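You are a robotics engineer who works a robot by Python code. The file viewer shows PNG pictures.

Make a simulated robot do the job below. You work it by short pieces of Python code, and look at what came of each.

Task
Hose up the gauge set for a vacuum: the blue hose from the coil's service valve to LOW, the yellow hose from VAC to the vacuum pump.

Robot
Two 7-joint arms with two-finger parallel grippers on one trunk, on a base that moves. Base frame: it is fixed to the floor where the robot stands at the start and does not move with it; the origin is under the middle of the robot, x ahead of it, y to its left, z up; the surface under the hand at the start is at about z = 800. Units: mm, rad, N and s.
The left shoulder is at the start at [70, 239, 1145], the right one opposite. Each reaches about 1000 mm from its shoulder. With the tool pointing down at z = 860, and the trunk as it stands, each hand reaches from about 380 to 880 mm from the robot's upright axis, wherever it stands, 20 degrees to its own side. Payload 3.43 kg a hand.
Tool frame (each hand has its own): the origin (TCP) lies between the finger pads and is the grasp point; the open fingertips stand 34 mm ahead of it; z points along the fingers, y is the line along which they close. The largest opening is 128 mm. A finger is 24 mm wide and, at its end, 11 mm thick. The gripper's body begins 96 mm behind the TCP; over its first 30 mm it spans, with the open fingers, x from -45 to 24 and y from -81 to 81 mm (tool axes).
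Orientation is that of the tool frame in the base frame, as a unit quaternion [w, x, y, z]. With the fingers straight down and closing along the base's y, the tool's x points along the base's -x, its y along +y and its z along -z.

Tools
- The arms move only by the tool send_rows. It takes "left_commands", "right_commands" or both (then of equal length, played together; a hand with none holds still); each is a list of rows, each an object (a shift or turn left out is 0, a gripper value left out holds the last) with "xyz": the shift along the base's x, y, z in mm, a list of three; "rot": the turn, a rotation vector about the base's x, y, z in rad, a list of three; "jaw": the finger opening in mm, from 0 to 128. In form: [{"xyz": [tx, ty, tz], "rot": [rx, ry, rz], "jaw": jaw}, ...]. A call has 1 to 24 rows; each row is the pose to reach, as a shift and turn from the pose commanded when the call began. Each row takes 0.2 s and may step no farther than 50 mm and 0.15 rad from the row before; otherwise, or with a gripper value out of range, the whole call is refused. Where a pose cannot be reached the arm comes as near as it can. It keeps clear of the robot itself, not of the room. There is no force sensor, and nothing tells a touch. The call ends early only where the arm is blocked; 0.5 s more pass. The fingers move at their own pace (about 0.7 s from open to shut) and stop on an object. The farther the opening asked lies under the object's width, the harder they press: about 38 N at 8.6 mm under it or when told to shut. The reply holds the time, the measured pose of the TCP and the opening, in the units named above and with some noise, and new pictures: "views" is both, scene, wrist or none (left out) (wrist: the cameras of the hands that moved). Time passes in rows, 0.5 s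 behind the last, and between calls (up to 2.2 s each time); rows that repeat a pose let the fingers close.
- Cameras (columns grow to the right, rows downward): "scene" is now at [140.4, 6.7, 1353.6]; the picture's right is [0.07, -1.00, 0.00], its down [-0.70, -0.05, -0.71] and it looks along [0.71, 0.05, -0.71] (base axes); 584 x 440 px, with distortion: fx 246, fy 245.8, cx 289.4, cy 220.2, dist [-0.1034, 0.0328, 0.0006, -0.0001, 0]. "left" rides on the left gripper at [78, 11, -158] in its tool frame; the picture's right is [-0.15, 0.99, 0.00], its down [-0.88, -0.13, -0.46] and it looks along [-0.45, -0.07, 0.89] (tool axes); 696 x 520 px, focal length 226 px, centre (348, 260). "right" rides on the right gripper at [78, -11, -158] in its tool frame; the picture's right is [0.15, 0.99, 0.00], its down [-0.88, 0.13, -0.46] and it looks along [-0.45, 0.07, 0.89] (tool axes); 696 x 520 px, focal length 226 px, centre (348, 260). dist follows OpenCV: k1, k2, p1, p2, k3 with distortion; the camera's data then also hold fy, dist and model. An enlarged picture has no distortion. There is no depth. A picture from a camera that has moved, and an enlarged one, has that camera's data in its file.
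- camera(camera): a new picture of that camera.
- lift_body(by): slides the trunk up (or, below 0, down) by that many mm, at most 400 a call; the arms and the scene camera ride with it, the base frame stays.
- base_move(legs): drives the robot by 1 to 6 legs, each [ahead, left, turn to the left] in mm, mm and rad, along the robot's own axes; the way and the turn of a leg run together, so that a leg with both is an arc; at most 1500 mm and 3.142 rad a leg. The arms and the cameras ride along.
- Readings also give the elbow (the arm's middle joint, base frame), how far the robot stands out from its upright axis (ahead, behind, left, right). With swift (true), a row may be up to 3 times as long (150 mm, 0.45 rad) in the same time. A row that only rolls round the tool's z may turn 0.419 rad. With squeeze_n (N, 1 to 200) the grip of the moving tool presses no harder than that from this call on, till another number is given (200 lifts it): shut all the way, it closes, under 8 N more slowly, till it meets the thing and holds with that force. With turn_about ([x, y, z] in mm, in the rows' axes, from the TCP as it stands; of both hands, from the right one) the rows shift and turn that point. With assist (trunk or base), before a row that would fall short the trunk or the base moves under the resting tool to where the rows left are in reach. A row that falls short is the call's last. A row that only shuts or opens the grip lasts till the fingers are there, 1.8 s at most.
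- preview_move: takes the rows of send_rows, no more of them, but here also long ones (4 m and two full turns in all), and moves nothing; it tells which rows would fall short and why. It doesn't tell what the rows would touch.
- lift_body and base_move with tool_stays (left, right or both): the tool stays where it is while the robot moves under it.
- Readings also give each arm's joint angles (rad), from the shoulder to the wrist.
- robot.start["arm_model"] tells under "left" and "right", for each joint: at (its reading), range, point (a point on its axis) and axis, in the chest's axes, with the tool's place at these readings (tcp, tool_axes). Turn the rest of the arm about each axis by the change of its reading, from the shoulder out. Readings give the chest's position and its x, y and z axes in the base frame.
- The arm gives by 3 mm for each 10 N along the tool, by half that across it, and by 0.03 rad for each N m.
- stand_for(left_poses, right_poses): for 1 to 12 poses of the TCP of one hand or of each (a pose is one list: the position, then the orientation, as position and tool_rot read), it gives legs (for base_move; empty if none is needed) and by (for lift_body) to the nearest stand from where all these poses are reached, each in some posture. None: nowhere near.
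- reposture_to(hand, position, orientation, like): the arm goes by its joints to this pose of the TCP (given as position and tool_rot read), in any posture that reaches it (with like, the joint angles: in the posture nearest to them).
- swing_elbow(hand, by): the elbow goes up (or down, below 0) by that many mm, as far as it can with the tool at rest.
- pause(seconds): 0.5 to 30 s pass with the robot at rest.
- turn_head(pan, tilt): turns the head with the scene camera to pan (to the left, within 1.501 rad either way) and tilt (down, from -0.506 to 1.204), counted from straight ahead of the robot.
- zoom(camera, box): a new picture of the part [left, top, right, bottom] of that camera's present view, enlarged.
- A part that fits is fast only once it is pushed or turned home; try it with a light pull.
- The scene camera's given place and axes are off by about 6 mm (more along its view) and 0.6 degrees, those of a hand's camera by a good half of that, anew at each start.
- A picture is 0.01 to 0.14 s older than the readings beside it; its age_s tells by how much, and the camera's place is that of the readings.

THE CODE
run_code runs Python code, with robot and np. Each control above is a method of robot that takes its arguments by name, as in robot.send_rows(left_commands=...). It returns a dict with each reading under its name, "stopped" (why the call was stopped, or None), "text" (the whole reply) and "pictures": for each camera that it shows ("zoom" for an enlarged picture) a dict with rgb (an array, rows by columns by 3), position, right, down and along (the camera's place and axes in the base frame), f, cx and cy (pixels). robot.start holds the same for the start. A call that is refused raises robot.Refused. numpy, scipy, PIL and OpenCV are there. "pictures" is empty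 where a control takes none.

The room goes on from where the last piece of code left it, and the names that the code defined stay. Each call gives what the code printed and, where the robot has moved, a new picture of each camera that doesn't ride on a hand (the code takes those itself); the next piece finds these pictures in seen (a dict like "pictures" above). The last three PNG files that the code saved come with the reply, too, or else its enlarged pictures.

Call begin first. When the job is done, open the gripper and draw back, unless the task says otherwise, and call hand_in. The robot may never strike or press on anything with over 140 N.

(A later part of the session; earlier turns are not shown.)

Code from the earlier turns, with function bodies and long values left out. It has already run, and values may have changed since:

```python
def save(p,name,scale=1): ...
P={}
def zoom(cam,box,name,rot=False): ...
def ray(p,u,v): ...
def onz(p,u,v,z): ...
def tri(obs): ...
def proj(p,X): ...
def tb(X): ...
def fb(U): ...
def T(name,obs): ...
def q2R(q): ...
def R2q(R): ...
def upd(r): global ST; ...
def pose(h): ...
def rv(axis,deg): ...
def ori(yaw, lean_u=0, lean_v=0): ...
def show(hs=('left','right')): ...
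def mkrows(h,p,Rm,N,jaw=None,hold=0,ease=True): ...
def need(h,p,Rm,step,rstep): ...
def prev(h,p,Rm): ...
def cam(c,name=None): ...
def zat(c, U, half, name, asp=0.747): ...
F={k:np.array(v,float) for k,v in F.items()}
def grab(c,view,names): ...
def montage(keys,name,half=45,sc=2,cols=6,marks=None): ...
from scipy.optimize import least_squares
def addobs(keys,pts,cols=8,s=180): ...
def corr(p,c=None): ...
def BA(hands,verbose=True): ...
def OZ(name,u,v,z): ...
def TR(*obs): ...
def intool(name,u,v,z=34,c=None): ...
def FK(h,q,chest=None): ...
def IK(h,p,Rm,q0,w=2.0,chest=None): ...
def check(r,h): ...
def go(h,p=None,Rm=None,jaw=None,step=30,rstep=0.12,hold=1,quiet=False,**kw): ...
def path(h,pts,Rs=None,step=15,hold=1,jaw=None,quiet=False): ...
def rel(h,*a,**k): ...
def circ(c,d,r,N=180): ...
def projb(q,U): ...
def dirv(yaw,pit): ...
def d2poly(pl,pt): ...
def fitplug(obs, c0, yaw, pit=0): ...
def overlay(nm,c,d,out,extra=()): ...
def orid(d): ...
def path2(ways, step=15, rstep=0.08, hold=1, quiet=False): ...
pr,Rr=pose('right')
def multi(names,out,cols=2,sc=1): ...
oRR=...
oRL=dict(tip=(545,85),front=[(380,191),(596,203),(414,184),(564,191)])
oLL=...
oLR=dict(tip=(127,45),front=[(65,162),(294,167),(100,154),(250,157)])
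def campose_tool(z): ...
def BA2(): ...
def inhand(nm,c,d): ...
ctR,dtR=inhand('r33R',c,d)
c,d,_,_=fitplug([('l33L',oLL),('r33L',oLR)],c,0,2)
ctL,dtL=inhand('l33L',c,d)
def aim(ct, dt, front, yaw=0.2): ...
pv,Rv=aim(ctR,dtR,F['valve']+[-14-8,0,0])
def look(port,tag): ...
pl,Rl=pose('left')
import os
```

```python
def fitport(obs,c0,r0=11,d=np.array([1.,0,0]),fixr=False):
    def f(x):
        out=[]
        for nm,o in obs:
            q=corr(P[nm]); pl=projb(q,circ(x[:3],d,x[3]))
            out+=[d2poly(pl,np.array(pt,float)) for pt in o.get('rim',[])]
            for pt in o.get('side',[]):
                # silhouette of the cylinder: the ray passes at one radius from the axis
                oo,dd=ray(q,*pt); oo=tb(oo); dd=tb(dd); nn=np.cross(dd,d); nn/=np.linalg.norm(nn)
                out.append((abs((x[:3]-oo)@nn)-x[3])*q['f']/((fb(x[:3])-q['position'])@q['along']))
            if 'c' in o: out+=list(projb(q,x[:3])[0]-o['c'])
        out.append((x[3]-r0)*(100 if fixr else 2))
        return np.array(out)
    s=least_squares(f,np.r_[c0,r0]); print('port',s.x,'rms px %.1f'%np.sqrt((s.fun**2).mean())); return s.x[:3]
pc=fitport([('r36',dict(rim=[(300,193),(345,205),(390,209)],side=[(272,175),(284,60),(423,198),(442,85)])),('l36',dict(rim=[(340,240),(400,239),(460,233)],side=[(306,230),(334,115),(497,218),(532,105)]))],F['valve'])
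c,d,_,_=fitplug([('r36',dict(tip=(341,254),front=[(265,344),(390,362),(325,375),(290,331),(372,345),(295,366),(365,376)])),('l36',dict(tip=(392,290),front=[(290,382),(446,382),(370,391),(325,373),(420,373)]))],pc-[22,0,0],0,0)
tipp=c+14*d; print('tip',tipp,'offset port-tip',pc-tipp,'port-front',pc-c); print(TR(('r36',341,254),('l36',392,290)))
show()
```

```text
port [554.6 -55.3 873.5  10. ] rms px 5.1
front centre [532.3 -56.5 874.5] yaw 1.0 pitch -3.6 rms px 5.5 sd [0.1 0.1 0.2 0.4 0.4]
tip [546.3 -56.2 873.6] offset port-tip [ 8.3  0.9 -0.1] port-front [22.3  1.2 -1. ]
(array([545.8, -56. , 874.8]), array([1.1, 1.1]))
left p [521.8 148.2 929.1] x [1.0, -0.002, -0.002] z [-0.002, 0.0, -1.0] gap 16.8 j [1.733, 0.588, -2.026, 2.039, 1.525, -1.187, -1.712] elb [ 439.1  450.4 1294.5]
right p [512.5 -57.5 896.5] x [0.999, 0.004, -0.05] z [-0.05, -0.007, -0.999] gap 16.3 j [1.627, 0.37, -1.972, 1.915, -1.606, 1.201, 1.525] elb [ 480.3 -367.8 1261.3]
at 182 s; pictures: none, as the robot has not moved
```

```python
def relfit(obs,port,c0,pitch_prior=None,rp=10.0):
    n=len(obs); pc=F[port]; dn=np.array([1.,0,0])
    def f(x):
        c=x[:3]; d=dirv(x[3],x[4]); out=[]
        for i,(nm,o) in enumerate(obs):
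            q=dict(corr(P[nm])); q['cx']=q['cx']+x[5+2*i]; q['cy']=q['cy']+x[6+2*i]
            for k,cc,dd,r in (('front',c,d,9),('rear',c-24*d,d,9),('rim',pc,dn,rp)):
                if k in o:
                    pl=projb(q,circ(cc,dd,r)); out+=[d2poly(pl,np.array(pt,float)) for pt in o[k]]
            for k,cc,dd,r in (('side',pc,dn,rp),('pside',c,d,9),('pin',c,d,3.75)):
                for pt in o.get(k,[]):
                    oo,rr=ray(q,*pt); oo=tb(oo); rr=tb(rr); nn=np.cross(rr,dd); nn/=np.linalg.norm(nn)
                    out.append((abs((cc-oo)@nn)-r)*q['f']/((fb(cc)-q['position'])@q['along']))
            if 'tip' in o: out+=list(projb(q,c+14*d)[0]-o['tip'])
            if 'hole' in o: out+=list(projb(q,pc)[0]-o['hole'])
            out+=list(x[5+2*i:7+2*i]/100)
        out+=[x[3]/5,x[4]/5]
        return np.array(out)
    x0=np.r_[c0,0,0,np.zeros(2*n)]
    # start the shifts from the tip or hole
    for i,(nm,o) in enumerate(obs):
        q=corr(P[nm])
        if 'tip' in o: x0[5+2*i:7+2*i]=np.array(o['tip'])-projb(q,np.array(c0)+[14,0,0])[0]
    s=least_squares(f,x0); x=s.x; sd=np.sqrt(np.diag(np.linalg.pinv(s.jac.T@s.jac)))
    c=x[:3]; d=dirv(x[3],x[4])
    print('port-tip',pc-c-14*d,'port-front',pc-c,'yaw %.1f pitch %.1f'%(x[3],x[4]),'shifts',x[5:],'rms %.1f'%np.sqrt((s.fun**2).mean()),'sd',sd[:5])
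    return pc-c-14*d,c,d
oo=[('r36',dict(rim=[(300,193),(345,205),(390,209)],side=[(272,175),(284,60),(423,198),(442,85)],tip=(341,254),front=[(265,344),(390,362),(325,375),(290,331),(372,345),(295,366),(365,376)],pside=[(252,500),(360,510)])),
    ('l36',dict(rim=[(340,240),(400,239),(460,233)],side=[(306,230),(334,115),(497,218),(532,105)],tip=(392,290),front=[(290,382),(446,382),(370,391),(325,373),(420,373)]))]
off,c,d=relfit(oo,'valve',F['valve']+[-22,0,1])
```

```text
port-tip [ 9.   1.1 -0.5] port-front [23.   1.3 -0.8] yaw 0.9 pitch -1.2 shifts [-4.1 -7.4 21.7  3.2] rms 2.2 sd [0.1 0.1 0.2 0.2 0.4]
at 182 s; pictures: none, as the robot has not moved
```

```python
def look(port,tag,du=-6):
    U=F[port]+[du,0,0]
    zat('right',U,58,'r'+tag); zat('left',U,58,'l'+tag)
    os.remove('r'+tag+'.png'); os.remove('l'+tag+'.png')
    multi(['r'+tag,'l'+tag],'m'+tag+'.png')
rel('right',[6.5,1.1,-0.8],N=3,hold=3)
look('valve','37')
```

```text
right p [520.4 -57.7 895.9] x [0.999, 0.004, -0.05] z [-0.05, -0.007, -0.999] gap 16.3 j [1.625, 0.368, -1.969, 1.894, -1.599, 1.203, 1.506] elb [ 480.8 -366.2 1259.5]
at 183 s; pictures: scene, m37.png
```

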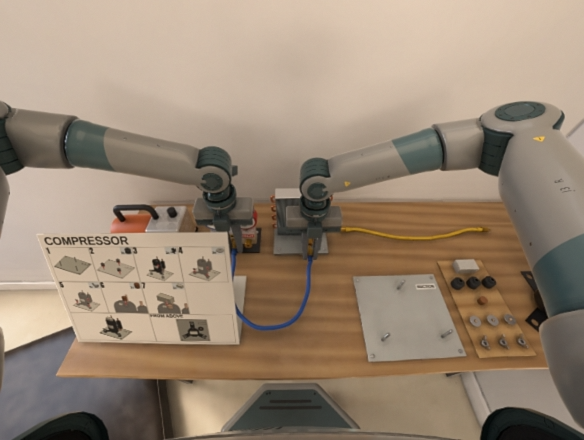

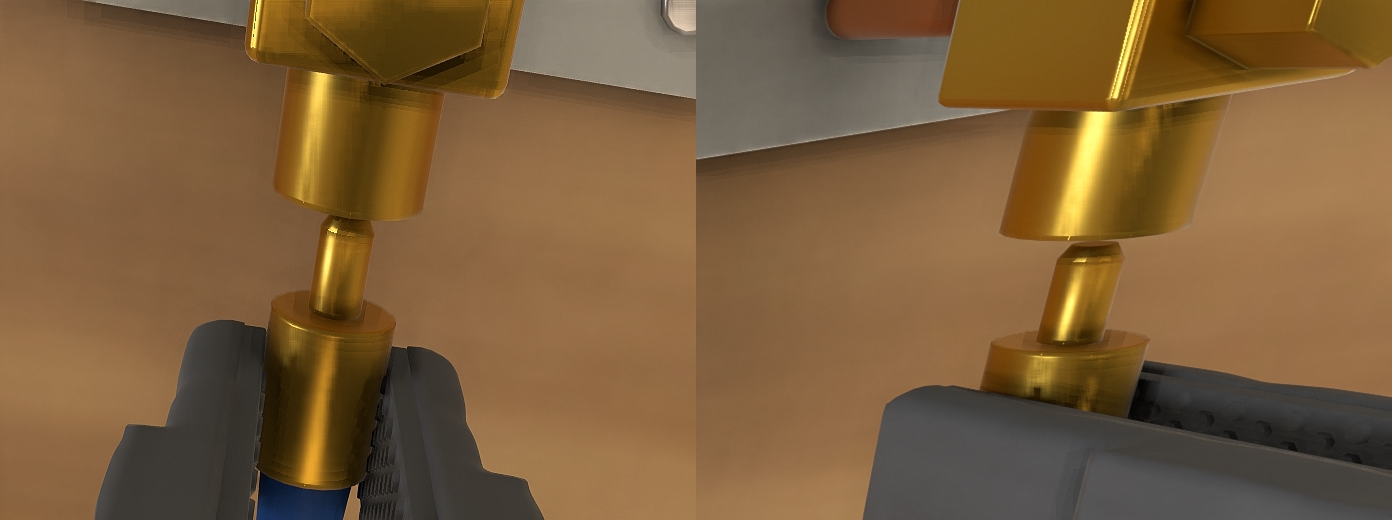

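```python
rel('right',[9,0.2,-0.4],N=6,hold=2)
look('valve','38')
```

```text
right p [527.6 -56.5 895.9] x [0.998, 0.006, -0.056] z [-0.055, -0.006, -0.998] gap 16.3 j [1.621, 0.367, -1.963, 1.862, -1.583, 1.206, 1.471] elb [ 479.9 -365.1 1261. ]
at 185 s; pictures: scene, m38.png
```

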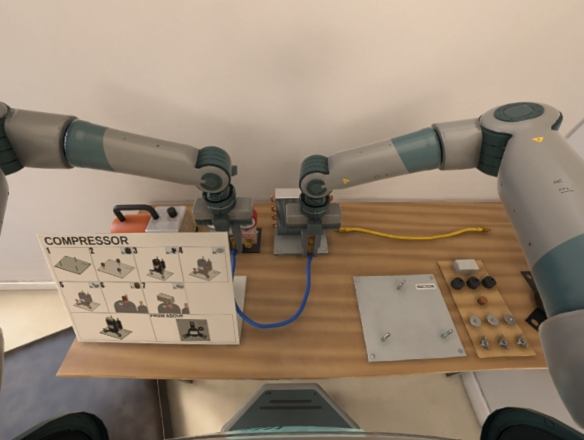

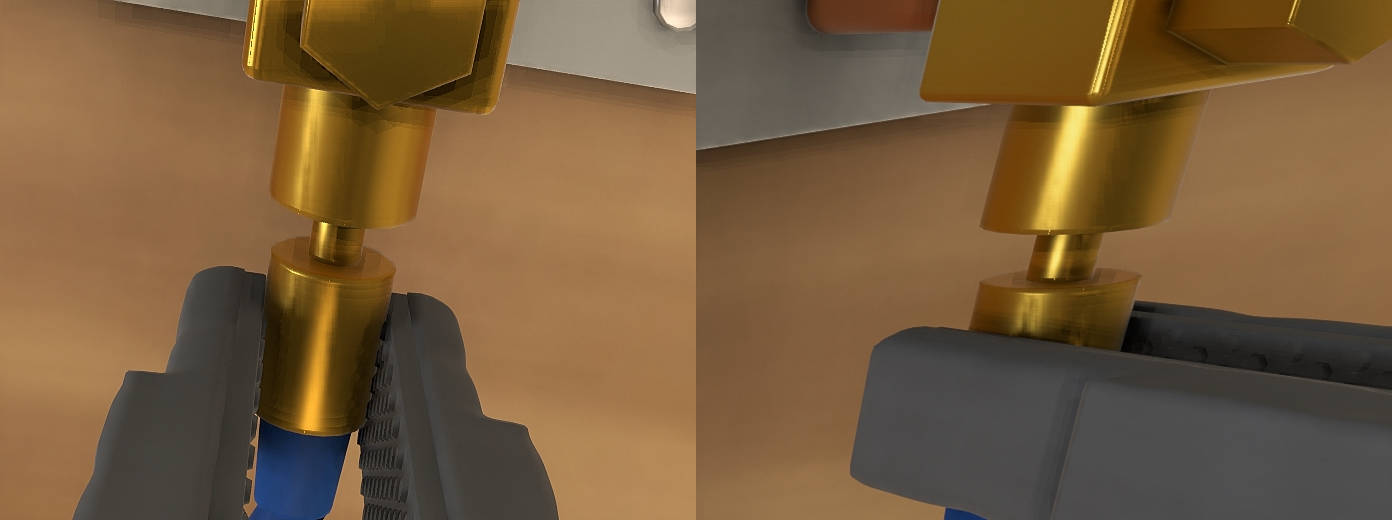

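```python
rel('right',[6,0,0],N=4,hold=2)
look('valve','39')
rel('right',[5,0,0],N=4,hold=2)
look('valve','40')
```

```text
right p [531.2 -56.9 895.8] x [0.998, 0.006, -0.056] z [-0.055, -0.006, -0.998] gap 16.3 j [1.618, 0.363, -1.962, 1.848, -1.576, 1.208, 1.457] elb [ 479.  -368.2 1257.4]
right p [535.3 -56.1 895.5] x [0.998, 0.006, -0.057] z [-0.057, -0.005, -0.998] gap 16.3 j [1.616, 0.361, -1.958, 1.829, -1.569, 1.211, 1.438] elb [ 481.4 -366.8 1258.2]
at 187 s; pictures: scene, m39.png, m40.png
```

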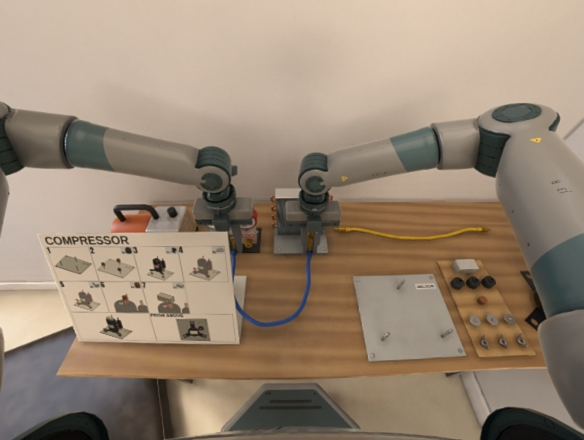

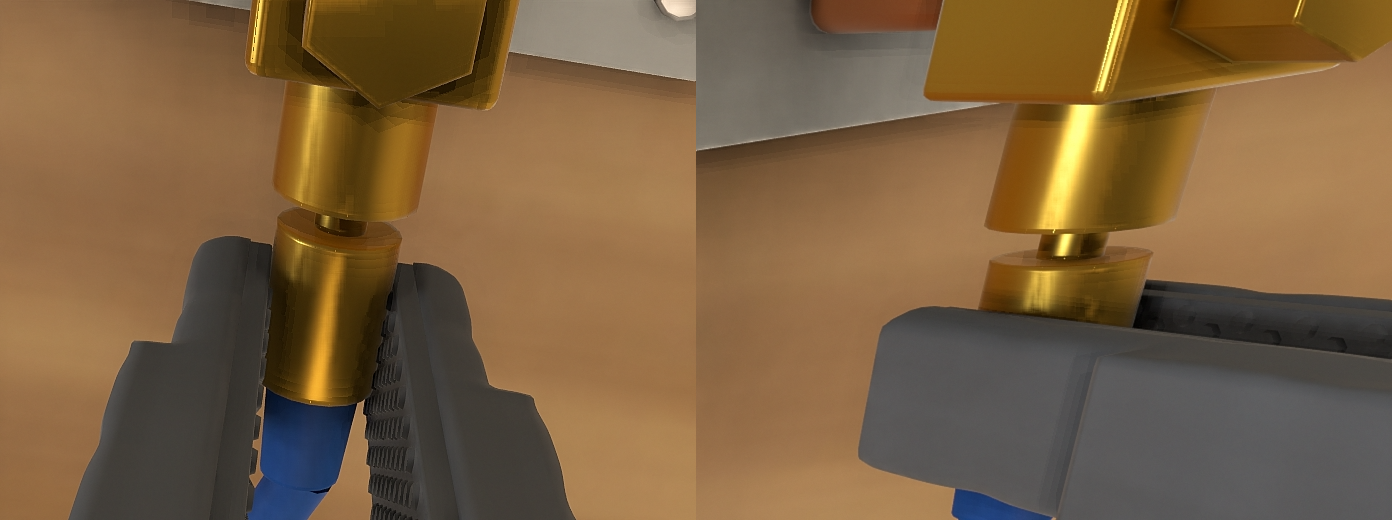

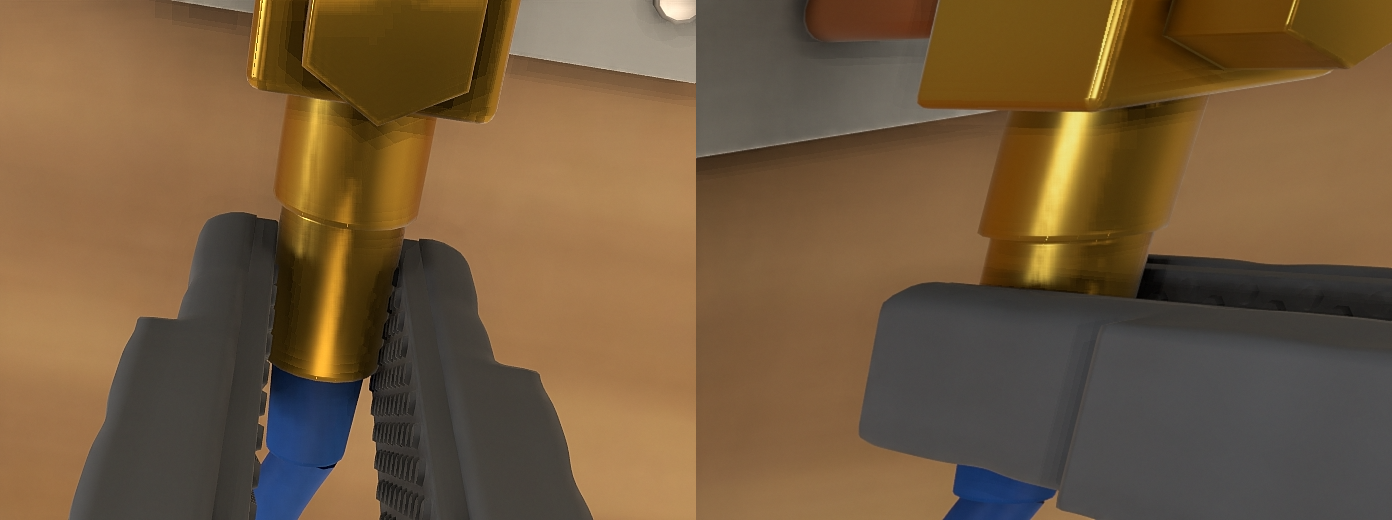

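```python
rel('right',[3,0,0],N=3,hold=2)
look('valve','41')
rel('right',[-6,0,0],N=3,hold=2)
look('valve','42')
rel('right',[-3,0,0],N=3,hold=2)
look('valve','43')
```

```text
right p [535.4 -56.  895.6] x [0.998, 0.006, -0.061] z [-0.061, -0.005, -0.998] gap 16.3 j [1.614, 0.36, -1.957, 1.82, -1.56, 1.213, 1.429] elb [ 477.8 -363.6 1255.9]
right p [535.2 -56.1 895.3] x [0.999, 0.008, -0.053] z [-0.053, -0.002, -0.999] gap 16.3 j [1.616, 0.363, -1.958, 1.838, -1.578, 1.21, 1.45] elb [ 481.1 -366.  1257.5]
right p [535.  -56.1 895.1] x [0.999, 0.006, -0.043] z [-0.043, -0.004, -0.999] gap 16.3 j [1.618, 0.365, -1.96, 1.848, -1.59, 1.208, 1.463] elb [ 481.6 -362.7 1255.3]
at 191 s; pictures: scene, m41.png, m42.png, m43.png
```

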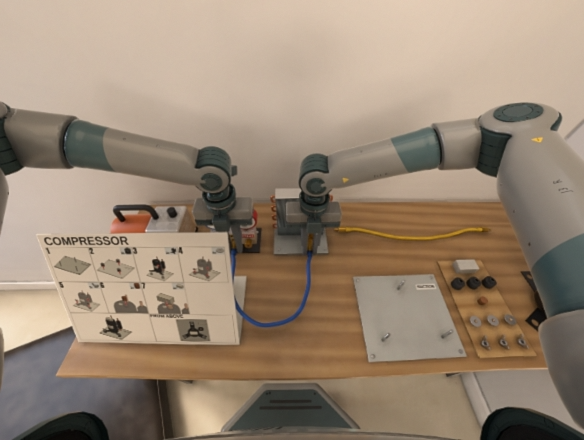

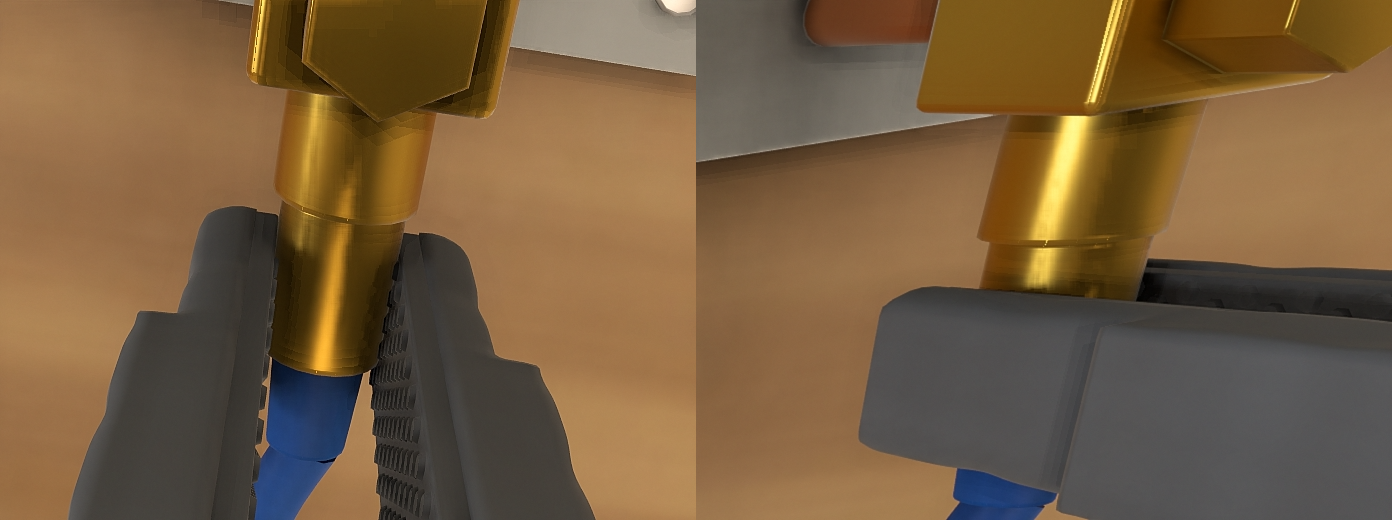

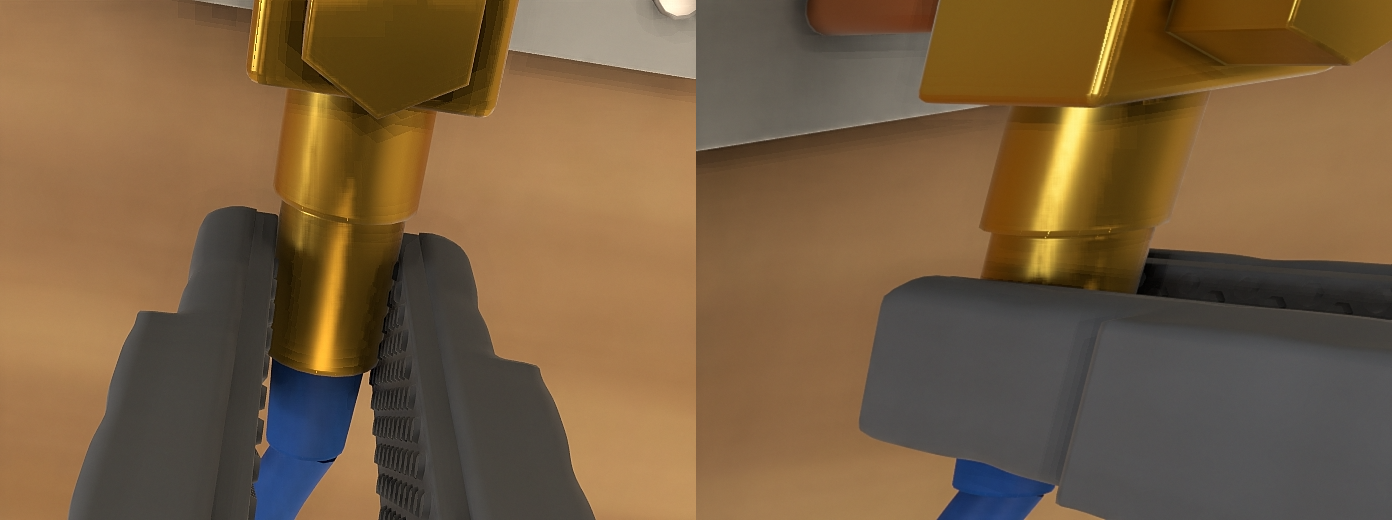

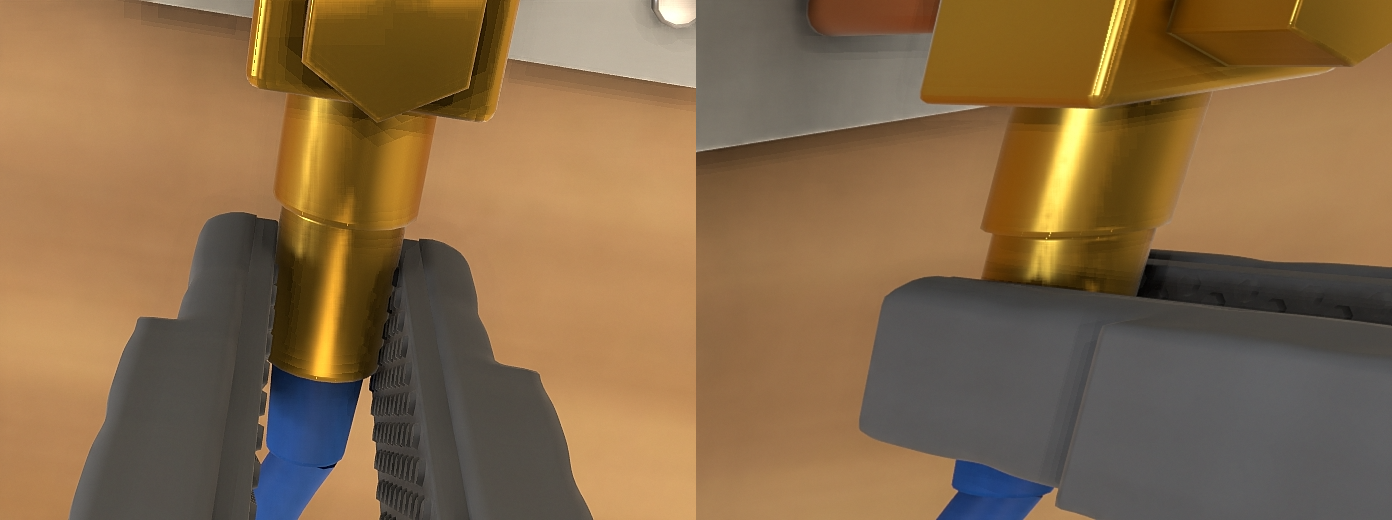

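```python
rel('right',[-1.5,0,0],N=2,hold=3)
look('valve','44')
rel('right',[7.5,0,0],N=4,hold=2)
look('valve','45')
rel('right',[-4,0,0],N=2,hold=2)
```

```text
right p [534.9 -56.2 895. ] x [0.999, 0.007, -0.043] z [-0.043, -0.002, -0.999] gap 16.3 j [1.62, 0.365, -1.96, 1.852, -1.593, 1.206, 1.466] elb [ 481.6 -362.7 1255.3]
right p [535.3 -56.1 895.4] x [0.998, 0.006, -0.055] z [-0.055, -0.004, -0.998] gap 16.3 j [1.614, 0.361, -1.957, 1.833, -1.573, 1.213, 1.443] elb [ 481.3 -366.8 1254. ]
right p [535.2 -56.2 895.2] x [0.999, 0.006, -0.047] z [-0.047, -0.003, -0.999] gap 16.3 j [1.616, 0.363, -1.957, 1.841, -1.583, 1.211, 1.454] elb [ 479.4 -363.  1261.6]
at 194 s; pictures: scene, m44.png, m45.png
```

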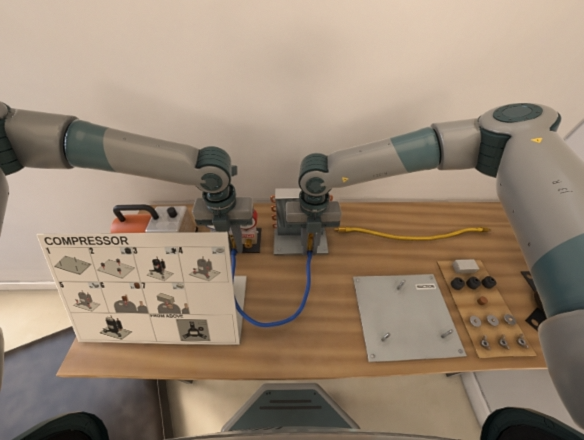

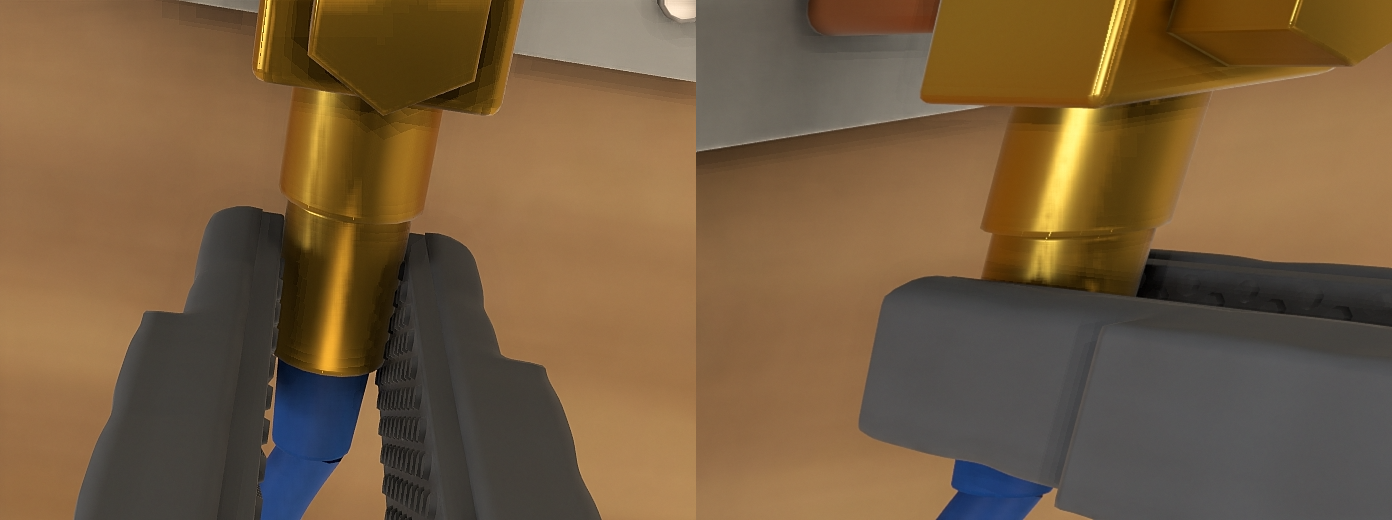

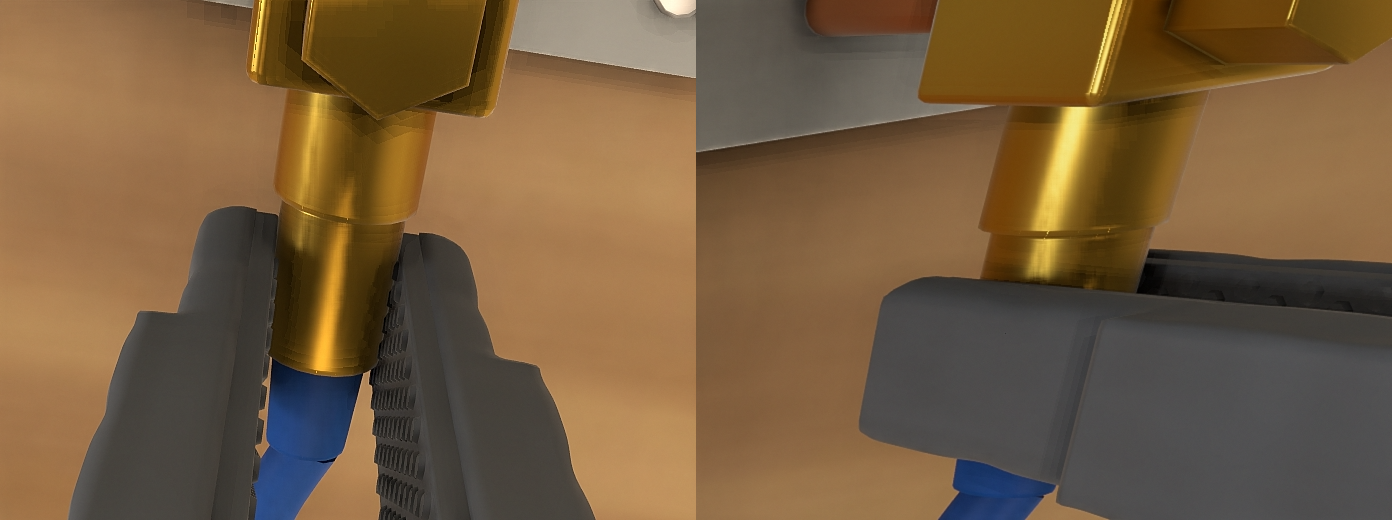

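```python
F['valve'][2]=869.7
for k in ('HIGH','VAC','LOW','pump'): F[k][2]=869.7
rel('right',[0,0,0],N=1,hold=0,jaw=40)
rel('right',[-3,0,50],step=10)
look('valve','46')
go('right',[478,-30,950],ori(0,0,25),jaw=10,step=15)
cam('right','r47')
```

```text
right p [535.5 -57.7 896.8] x [0.999, 0.005, -0.053] z [-0.053, -0.002, -0.999] gap 40.3 j [1.616, 0.365, -1.957, 1.841, -1.581, 1.211, 1.452] elb [ 479.4 -363.  1261.6]
right p [532.1 -56.6 945.3] x [0.999, 0.006, -0.053] z [-0.053, -0.004, -0.999] gap 40.3 j [1.684, 0.38, -1.922, 1.881, -1.515, 1.255, 1.457] elb [ 475.2 -373.9 1289.6]
right p [479.3 -30.9 951. ] x [1.0, -0.0, -0.002] z [-0.002, 0.421, -0.907] gap 10.2 j [1.553, 0.604, -1.82, 2.154, -1.728, 0.929, 1.564] elb [ 440.1 -457.9 1241.5]
at 198 s; pictures: scene, m46.png, r47.png
```

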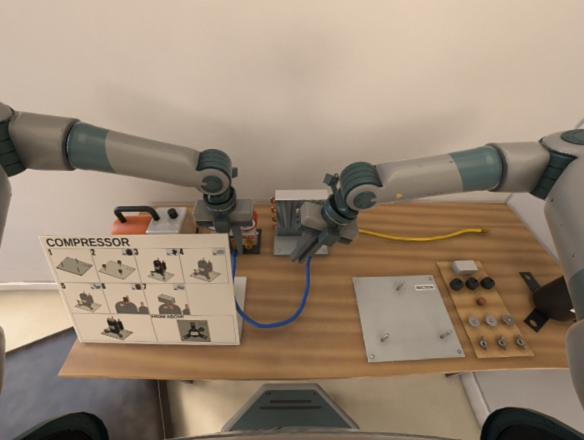

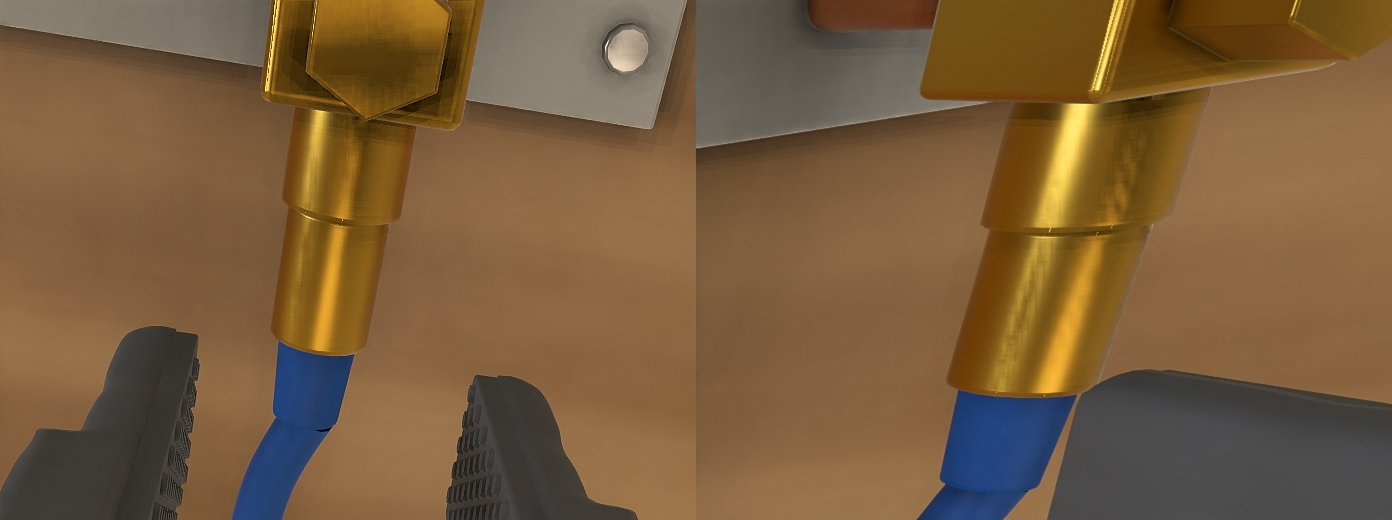

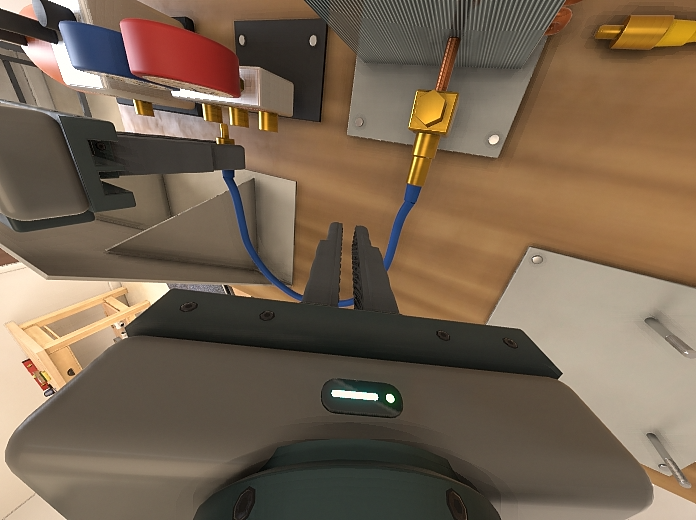

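```python
c,d,_,_=fitplug([('l36L',dict(front=[(297,237),(420,215),(395,205),(360,247),(325,249),(312,220)],rear=[(328,392),(432,381),(380,403)],tip=(342,130)))],pl+Rl@[17,0,27],0,5); inhand('l36L',c,d)
pL,RL=aim(ctL,dtL,F['LOW']+[-14-6,0,0]); print(pL,RL[:,2])
path('left',[[521,180,925],[519,pL[1],922]],[RL,RL],step=6)
cam('right','r48')
zat('right',[480,210,900],120,'r48z')
zat('left',F['LOW']+[-6,0,0],58,'l48z')
```

```text
front centre [537.7 146.5 901.7] yaw 0.2 pitch -0.1 rms px 0.7 sd [0.3 0.1 0.7 0.4 0.5]
in tool: front [15.7 -0.2 29.1] yaw -0.3 tip-down -0.1
[516.9 207.4 897. ] [-0.  0. -1.]
left p [520.1 207.  923. ] x [1.0, 0.002, 0.0] z [0.0, 0.0, -1.0] gap 16.8 j [1.721, 0.724, -2.054, 2.063, 1.487, -1.178, -1.808] elb [ 406.8  500.4 1292.1]
at 201 s; pictures: scene, r48.png, r48z.png, l48z.png
```

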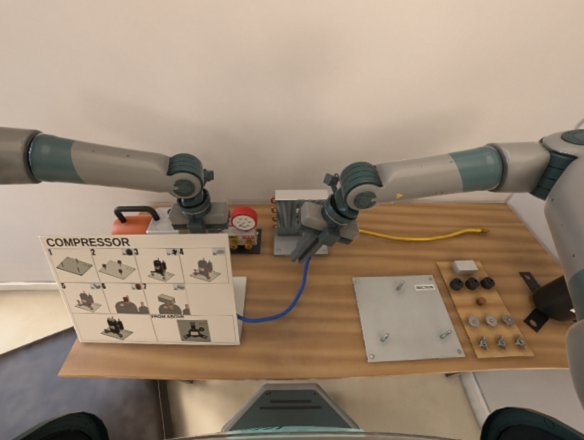

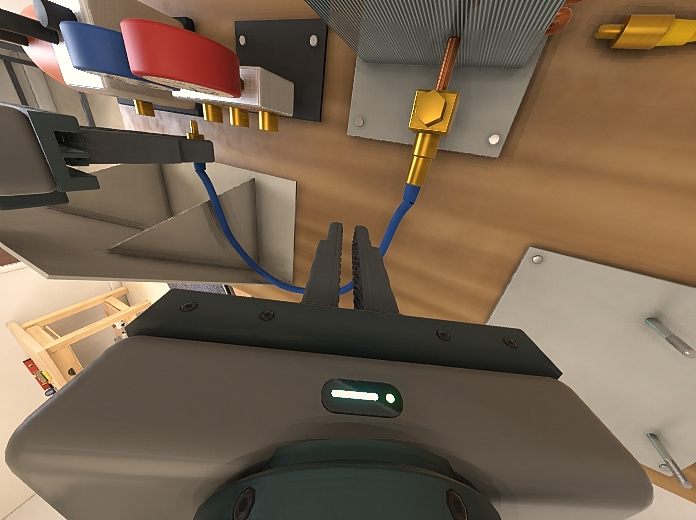

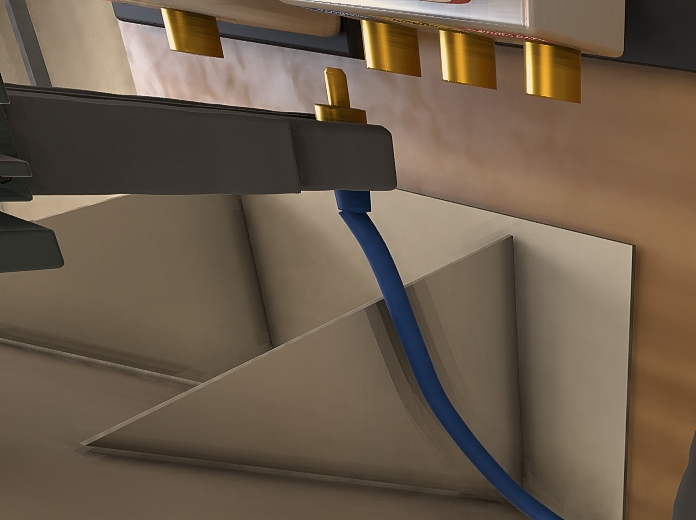

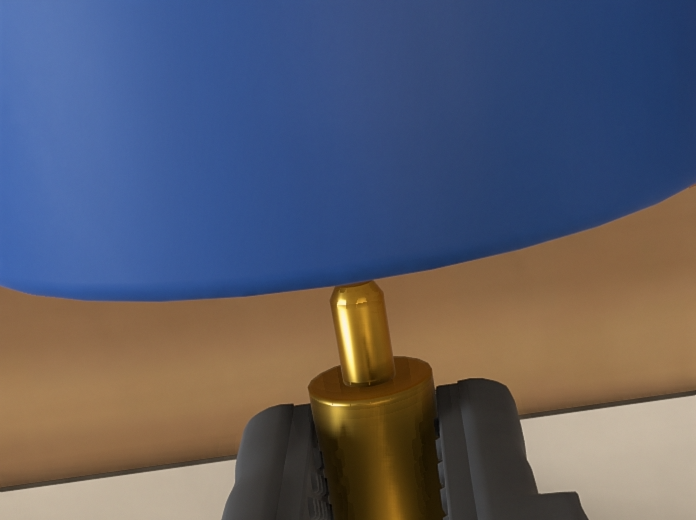

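```python
go('left',pL+[0,0,0.8],RL,step=5,hold=3)
look('LOW','49')
cam('right','r49f')
```

```text
left p [516.8 207.5 899.5] x [1.0, -0.006, -0.013] z [-0.013, -0.004, -1.0] gap 16.8 j [1.682, 0.71, -2.082, 2.042, 1.452, -1.143, -1.812] elb [ 415.4  495.2 1281.7]
at 203 s; pictures: scene, m49.png, r49f.png
```

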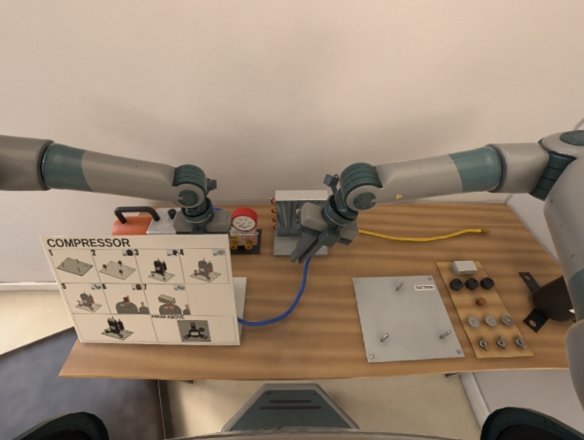

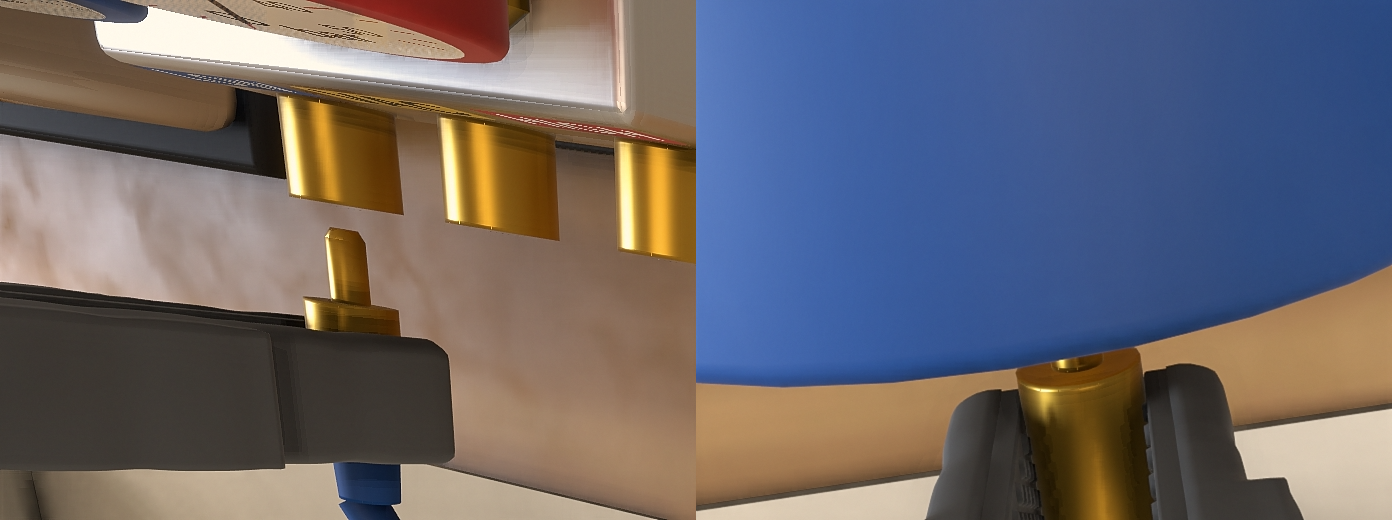

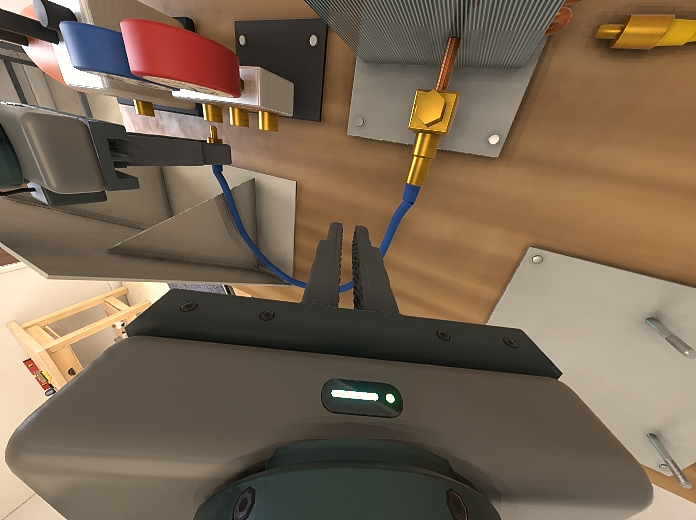

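```python
go('right',[478,10,950],ori(0,0,0),step=15,hold=3)
zat('right',F['LOW']+[-6,0,0],58,'r50')
go('right',[478,-10,935],ori(0,0,55),step=15,hold=3)
zat('right',F['LOW']+[-6,0,0],58,'r51')
cam('right','r51f')
multi(['r50','r51'],'m1.png'); os.remove('r50.png'); os.remove('r51.png')
show(['left'])
```

```text
right p [476.7   9.8 950.5] x [1.0, 0.0, 0.006] z [0.006, -0.003, -1.0] gap 10.2 j [1.696, 0.232, -1.901, 1.993, -1.59, 1.253, 1.742] elb [ 490.  -309.6 1294.7]
right p [477.6 -10.3 934.2] x [1.0, 0.005, -0.006] z [-0.007, 0.821, -0.571] gap 10.2 j [1.276, 0.773, -1.747, 2.089, -1.543, 0.431, 1.08] elb [ 381.3 -515.1 1155.7]
left p [516.6 207.7 899.4] x [1.0, -0.006, -0.012] z [-0.012, -0.002, -1.0] gap 16.8 j [1.693, 0.709, -2.094, 2.044, 1.457, -1.134, -1.812] elb [ 414.7  496.9 1281.4]
at 207 s; pictures: scene, r51f.png, m1.png
```

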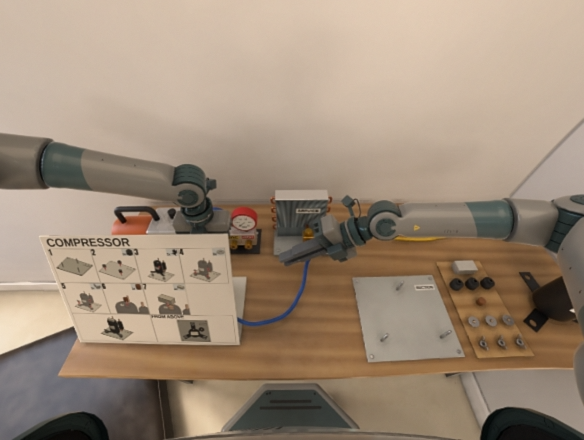

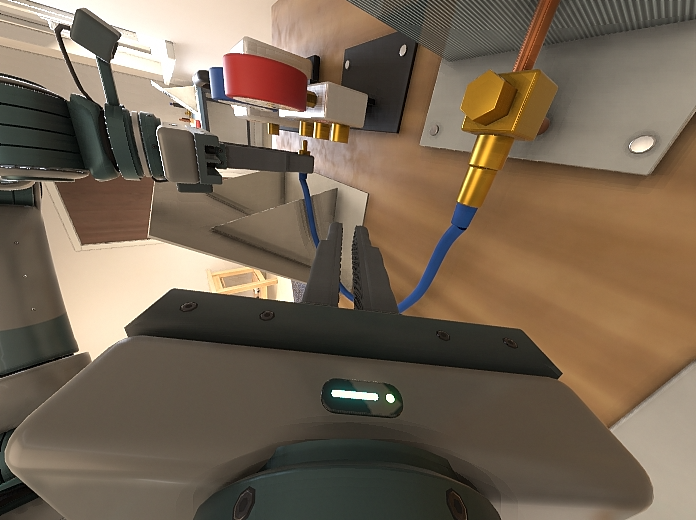

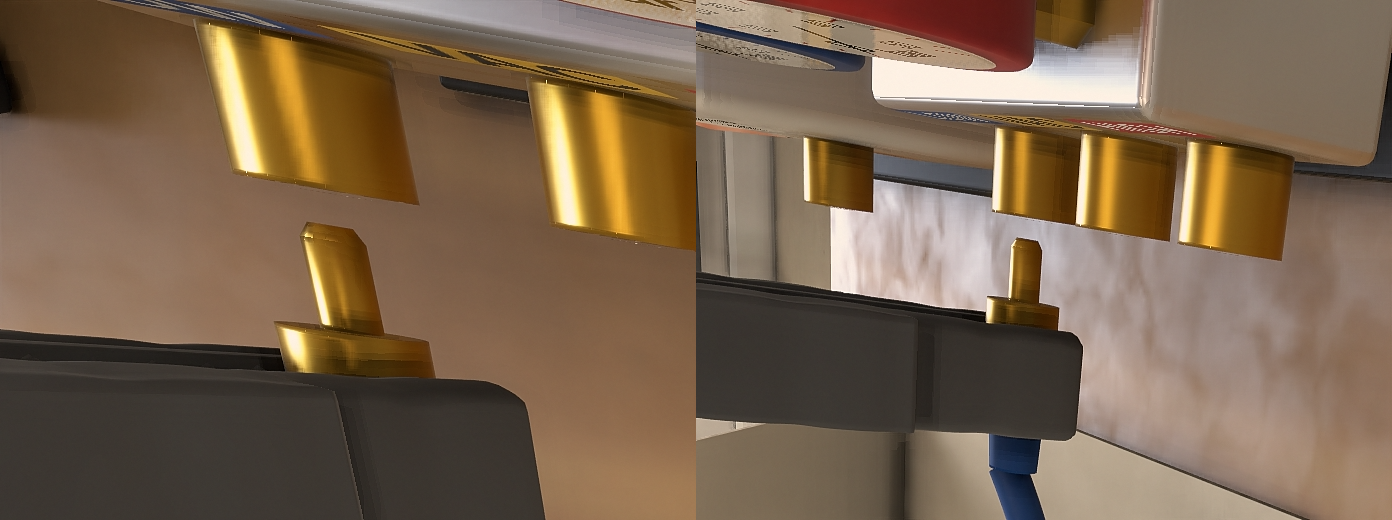

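```python
oo=[('r50',dict(rim=[(300,183),(360,194)],side=[(234,170),(199,25),(419,203),(391,65)],tip=(329,225.5),pside=[(275,322),(430,343)],front=[(300,323),(410,338)],pin=[(303,237),(368,245),(322,322),(383,332)])),
    ('r51',dict(rim=[(320,214),(360,220)],side=[(296,210),(299,130),(380,220)],tip=(330,239),pside=[(291,297),(363,307)],front=[(300,297),(355,305)],pin=[(315,247),(346,250),(313,298),(342,302)])),
    ('r49',dict(rim=[(320,200),(380,210)],side=[(290,193),(281,100),(404,213),(395,122)],tip=(343,229),pside=[(304,298),(399,311)],front=[(315,298),(390,309)],pin=[(325,238),(366,243),(330,297),(371,304)]))]
off,c,d=relfit(oo,'LOW',F['LOW']+[-20,0,1])
off,c,d=relfit(oo[:2],'LOW',F['LOW']+[-20,0,1])
```

```text
port-tip [ 4.8  0.3 -1.8] port-front [18.8  0.4 -1.9] yaw 0.4 pitch -0.7 shifts [ 4.4 -1.9 -3.8 -0.  10.  -6.3] rms 0.8 sd [0.1 0.3 0.3 0.7 0.7]
port-tip [ 4.9  0.2 -1.6] port-front [18.9  0.2 -1.7] yaw 0.3 pitch -0.4 shifts [ 4.1 -2.3 -4.2 -0.2] rms 0.8 sd [0.1 0.3 0.3 0.7 0.8]
at 207 s; pictures: none, as the robot has not moved
```

```python
def look1(c,port,tag,du=-6):
    zat(c,F[port]+[du,0,0],58,tag); os.remove(tag+'.png')
rel('left',[2.5,0.3,-1.7],N=2,hold=3)
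look1('right','LOW','r52')
multi(['r52'],'m1.png',cols=1)
```

```text
left p [519.8 208.2 896.4] x [1.0, -0.006, -0.012] z [-0.012, -0.002, -1.0] gap 16.8 j [1.688, 0.707, -2.094, 2.032, 1.457, -1.133, -1.82] elb [ 418.2  496.6 1281.7]
at 208 s; pictures: scene, m1.png
```

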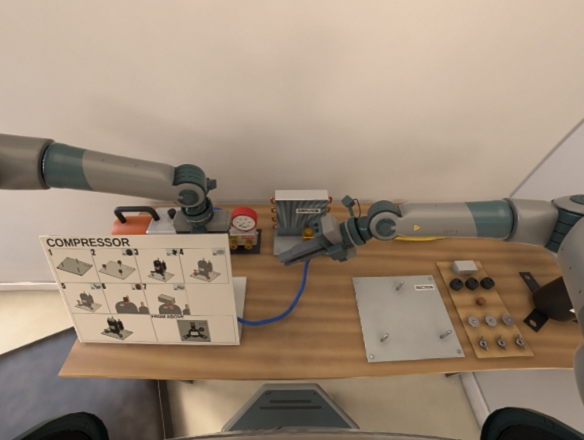

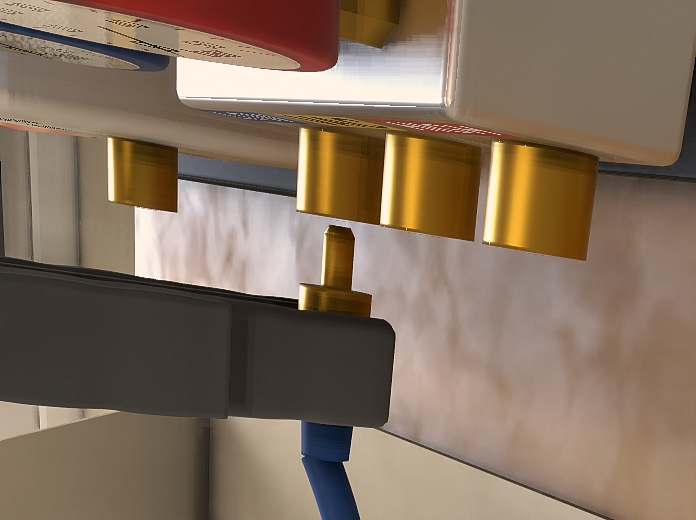

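```python
rel('left',[9,0,0.2],N=6,hold=2)
look1('right','LOW','r53')
multi(['r53'],'m1.png',cols=1)
```

```text
left p [526.1 207.9 896.8] x [1.0, -0.008, -0.02] z [-0.02, -0.001, -1.0] gap 16.8 j [1.686, 0.702, -2.087, 2.007, 1.477, -1.134, -1.845] elb [ 417.6  492.4 1280.9]
at 210 s; pictures: scene, m1.png
```

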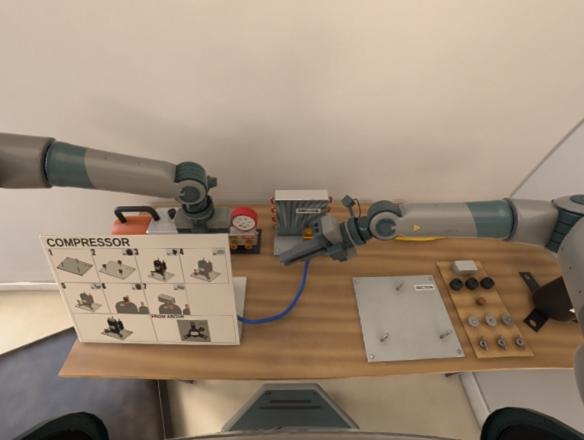

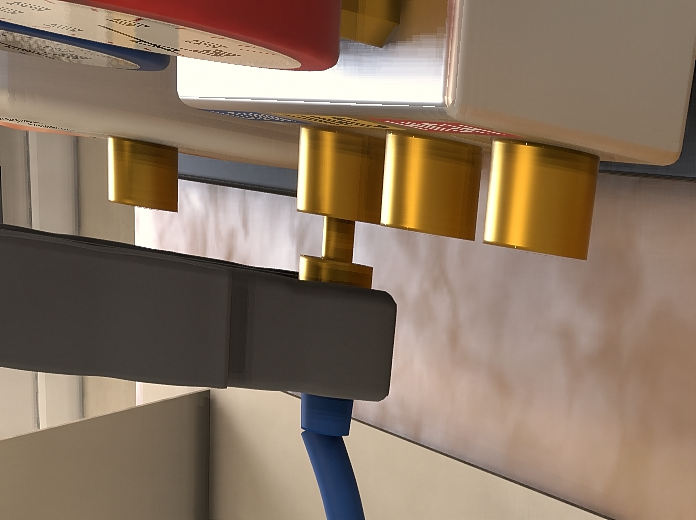

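```python
rel('left',[7,0,0],N=5,hold=2); look1('right','LOW','r54')
rel('left',[5,0,0],N=4,hold=2); look1('right','LOW','r55')
rel('left',[3,0,0],N=3,hold=2); look1('right','LOW','r56')
cam('right','r56f')
multi(['r54','r55','r56','r56f'],'m1.png'); os.remove('r56f.png')
```

```text
left p [531.4 207.7 895.9] x [1.0, -0.008, -0.022] z [-0.022, -0.0, -1.0] gap 16.8 j [1.682, 0.695, -2.084, 1.981, 1.492, -1.136, -1.868] elb [ 419.2  492.7 1281. ]
left p [536.1 207.7 896.8] x [1.0, -0.006, -0.024] z [-0.024, -0.0, -1.0] gap 16.8 j [1.681, 0.691, -2.08, 1.965, 1.501, -1.138, -1.881] elb [ 422.2  490.4 1276.1]
left p [536.3 207.7 896.9] x [1.0, -0.006, -0.031] z [-0.031, -0.001, -1.0] gap 16.8 j [1.679, 0.688, -2.079, 1.957, 1.511, -1.141, -1.892] elb [ 421.1  488.9 1278.8]
at 214 s; pictures: scene, m1.png
```

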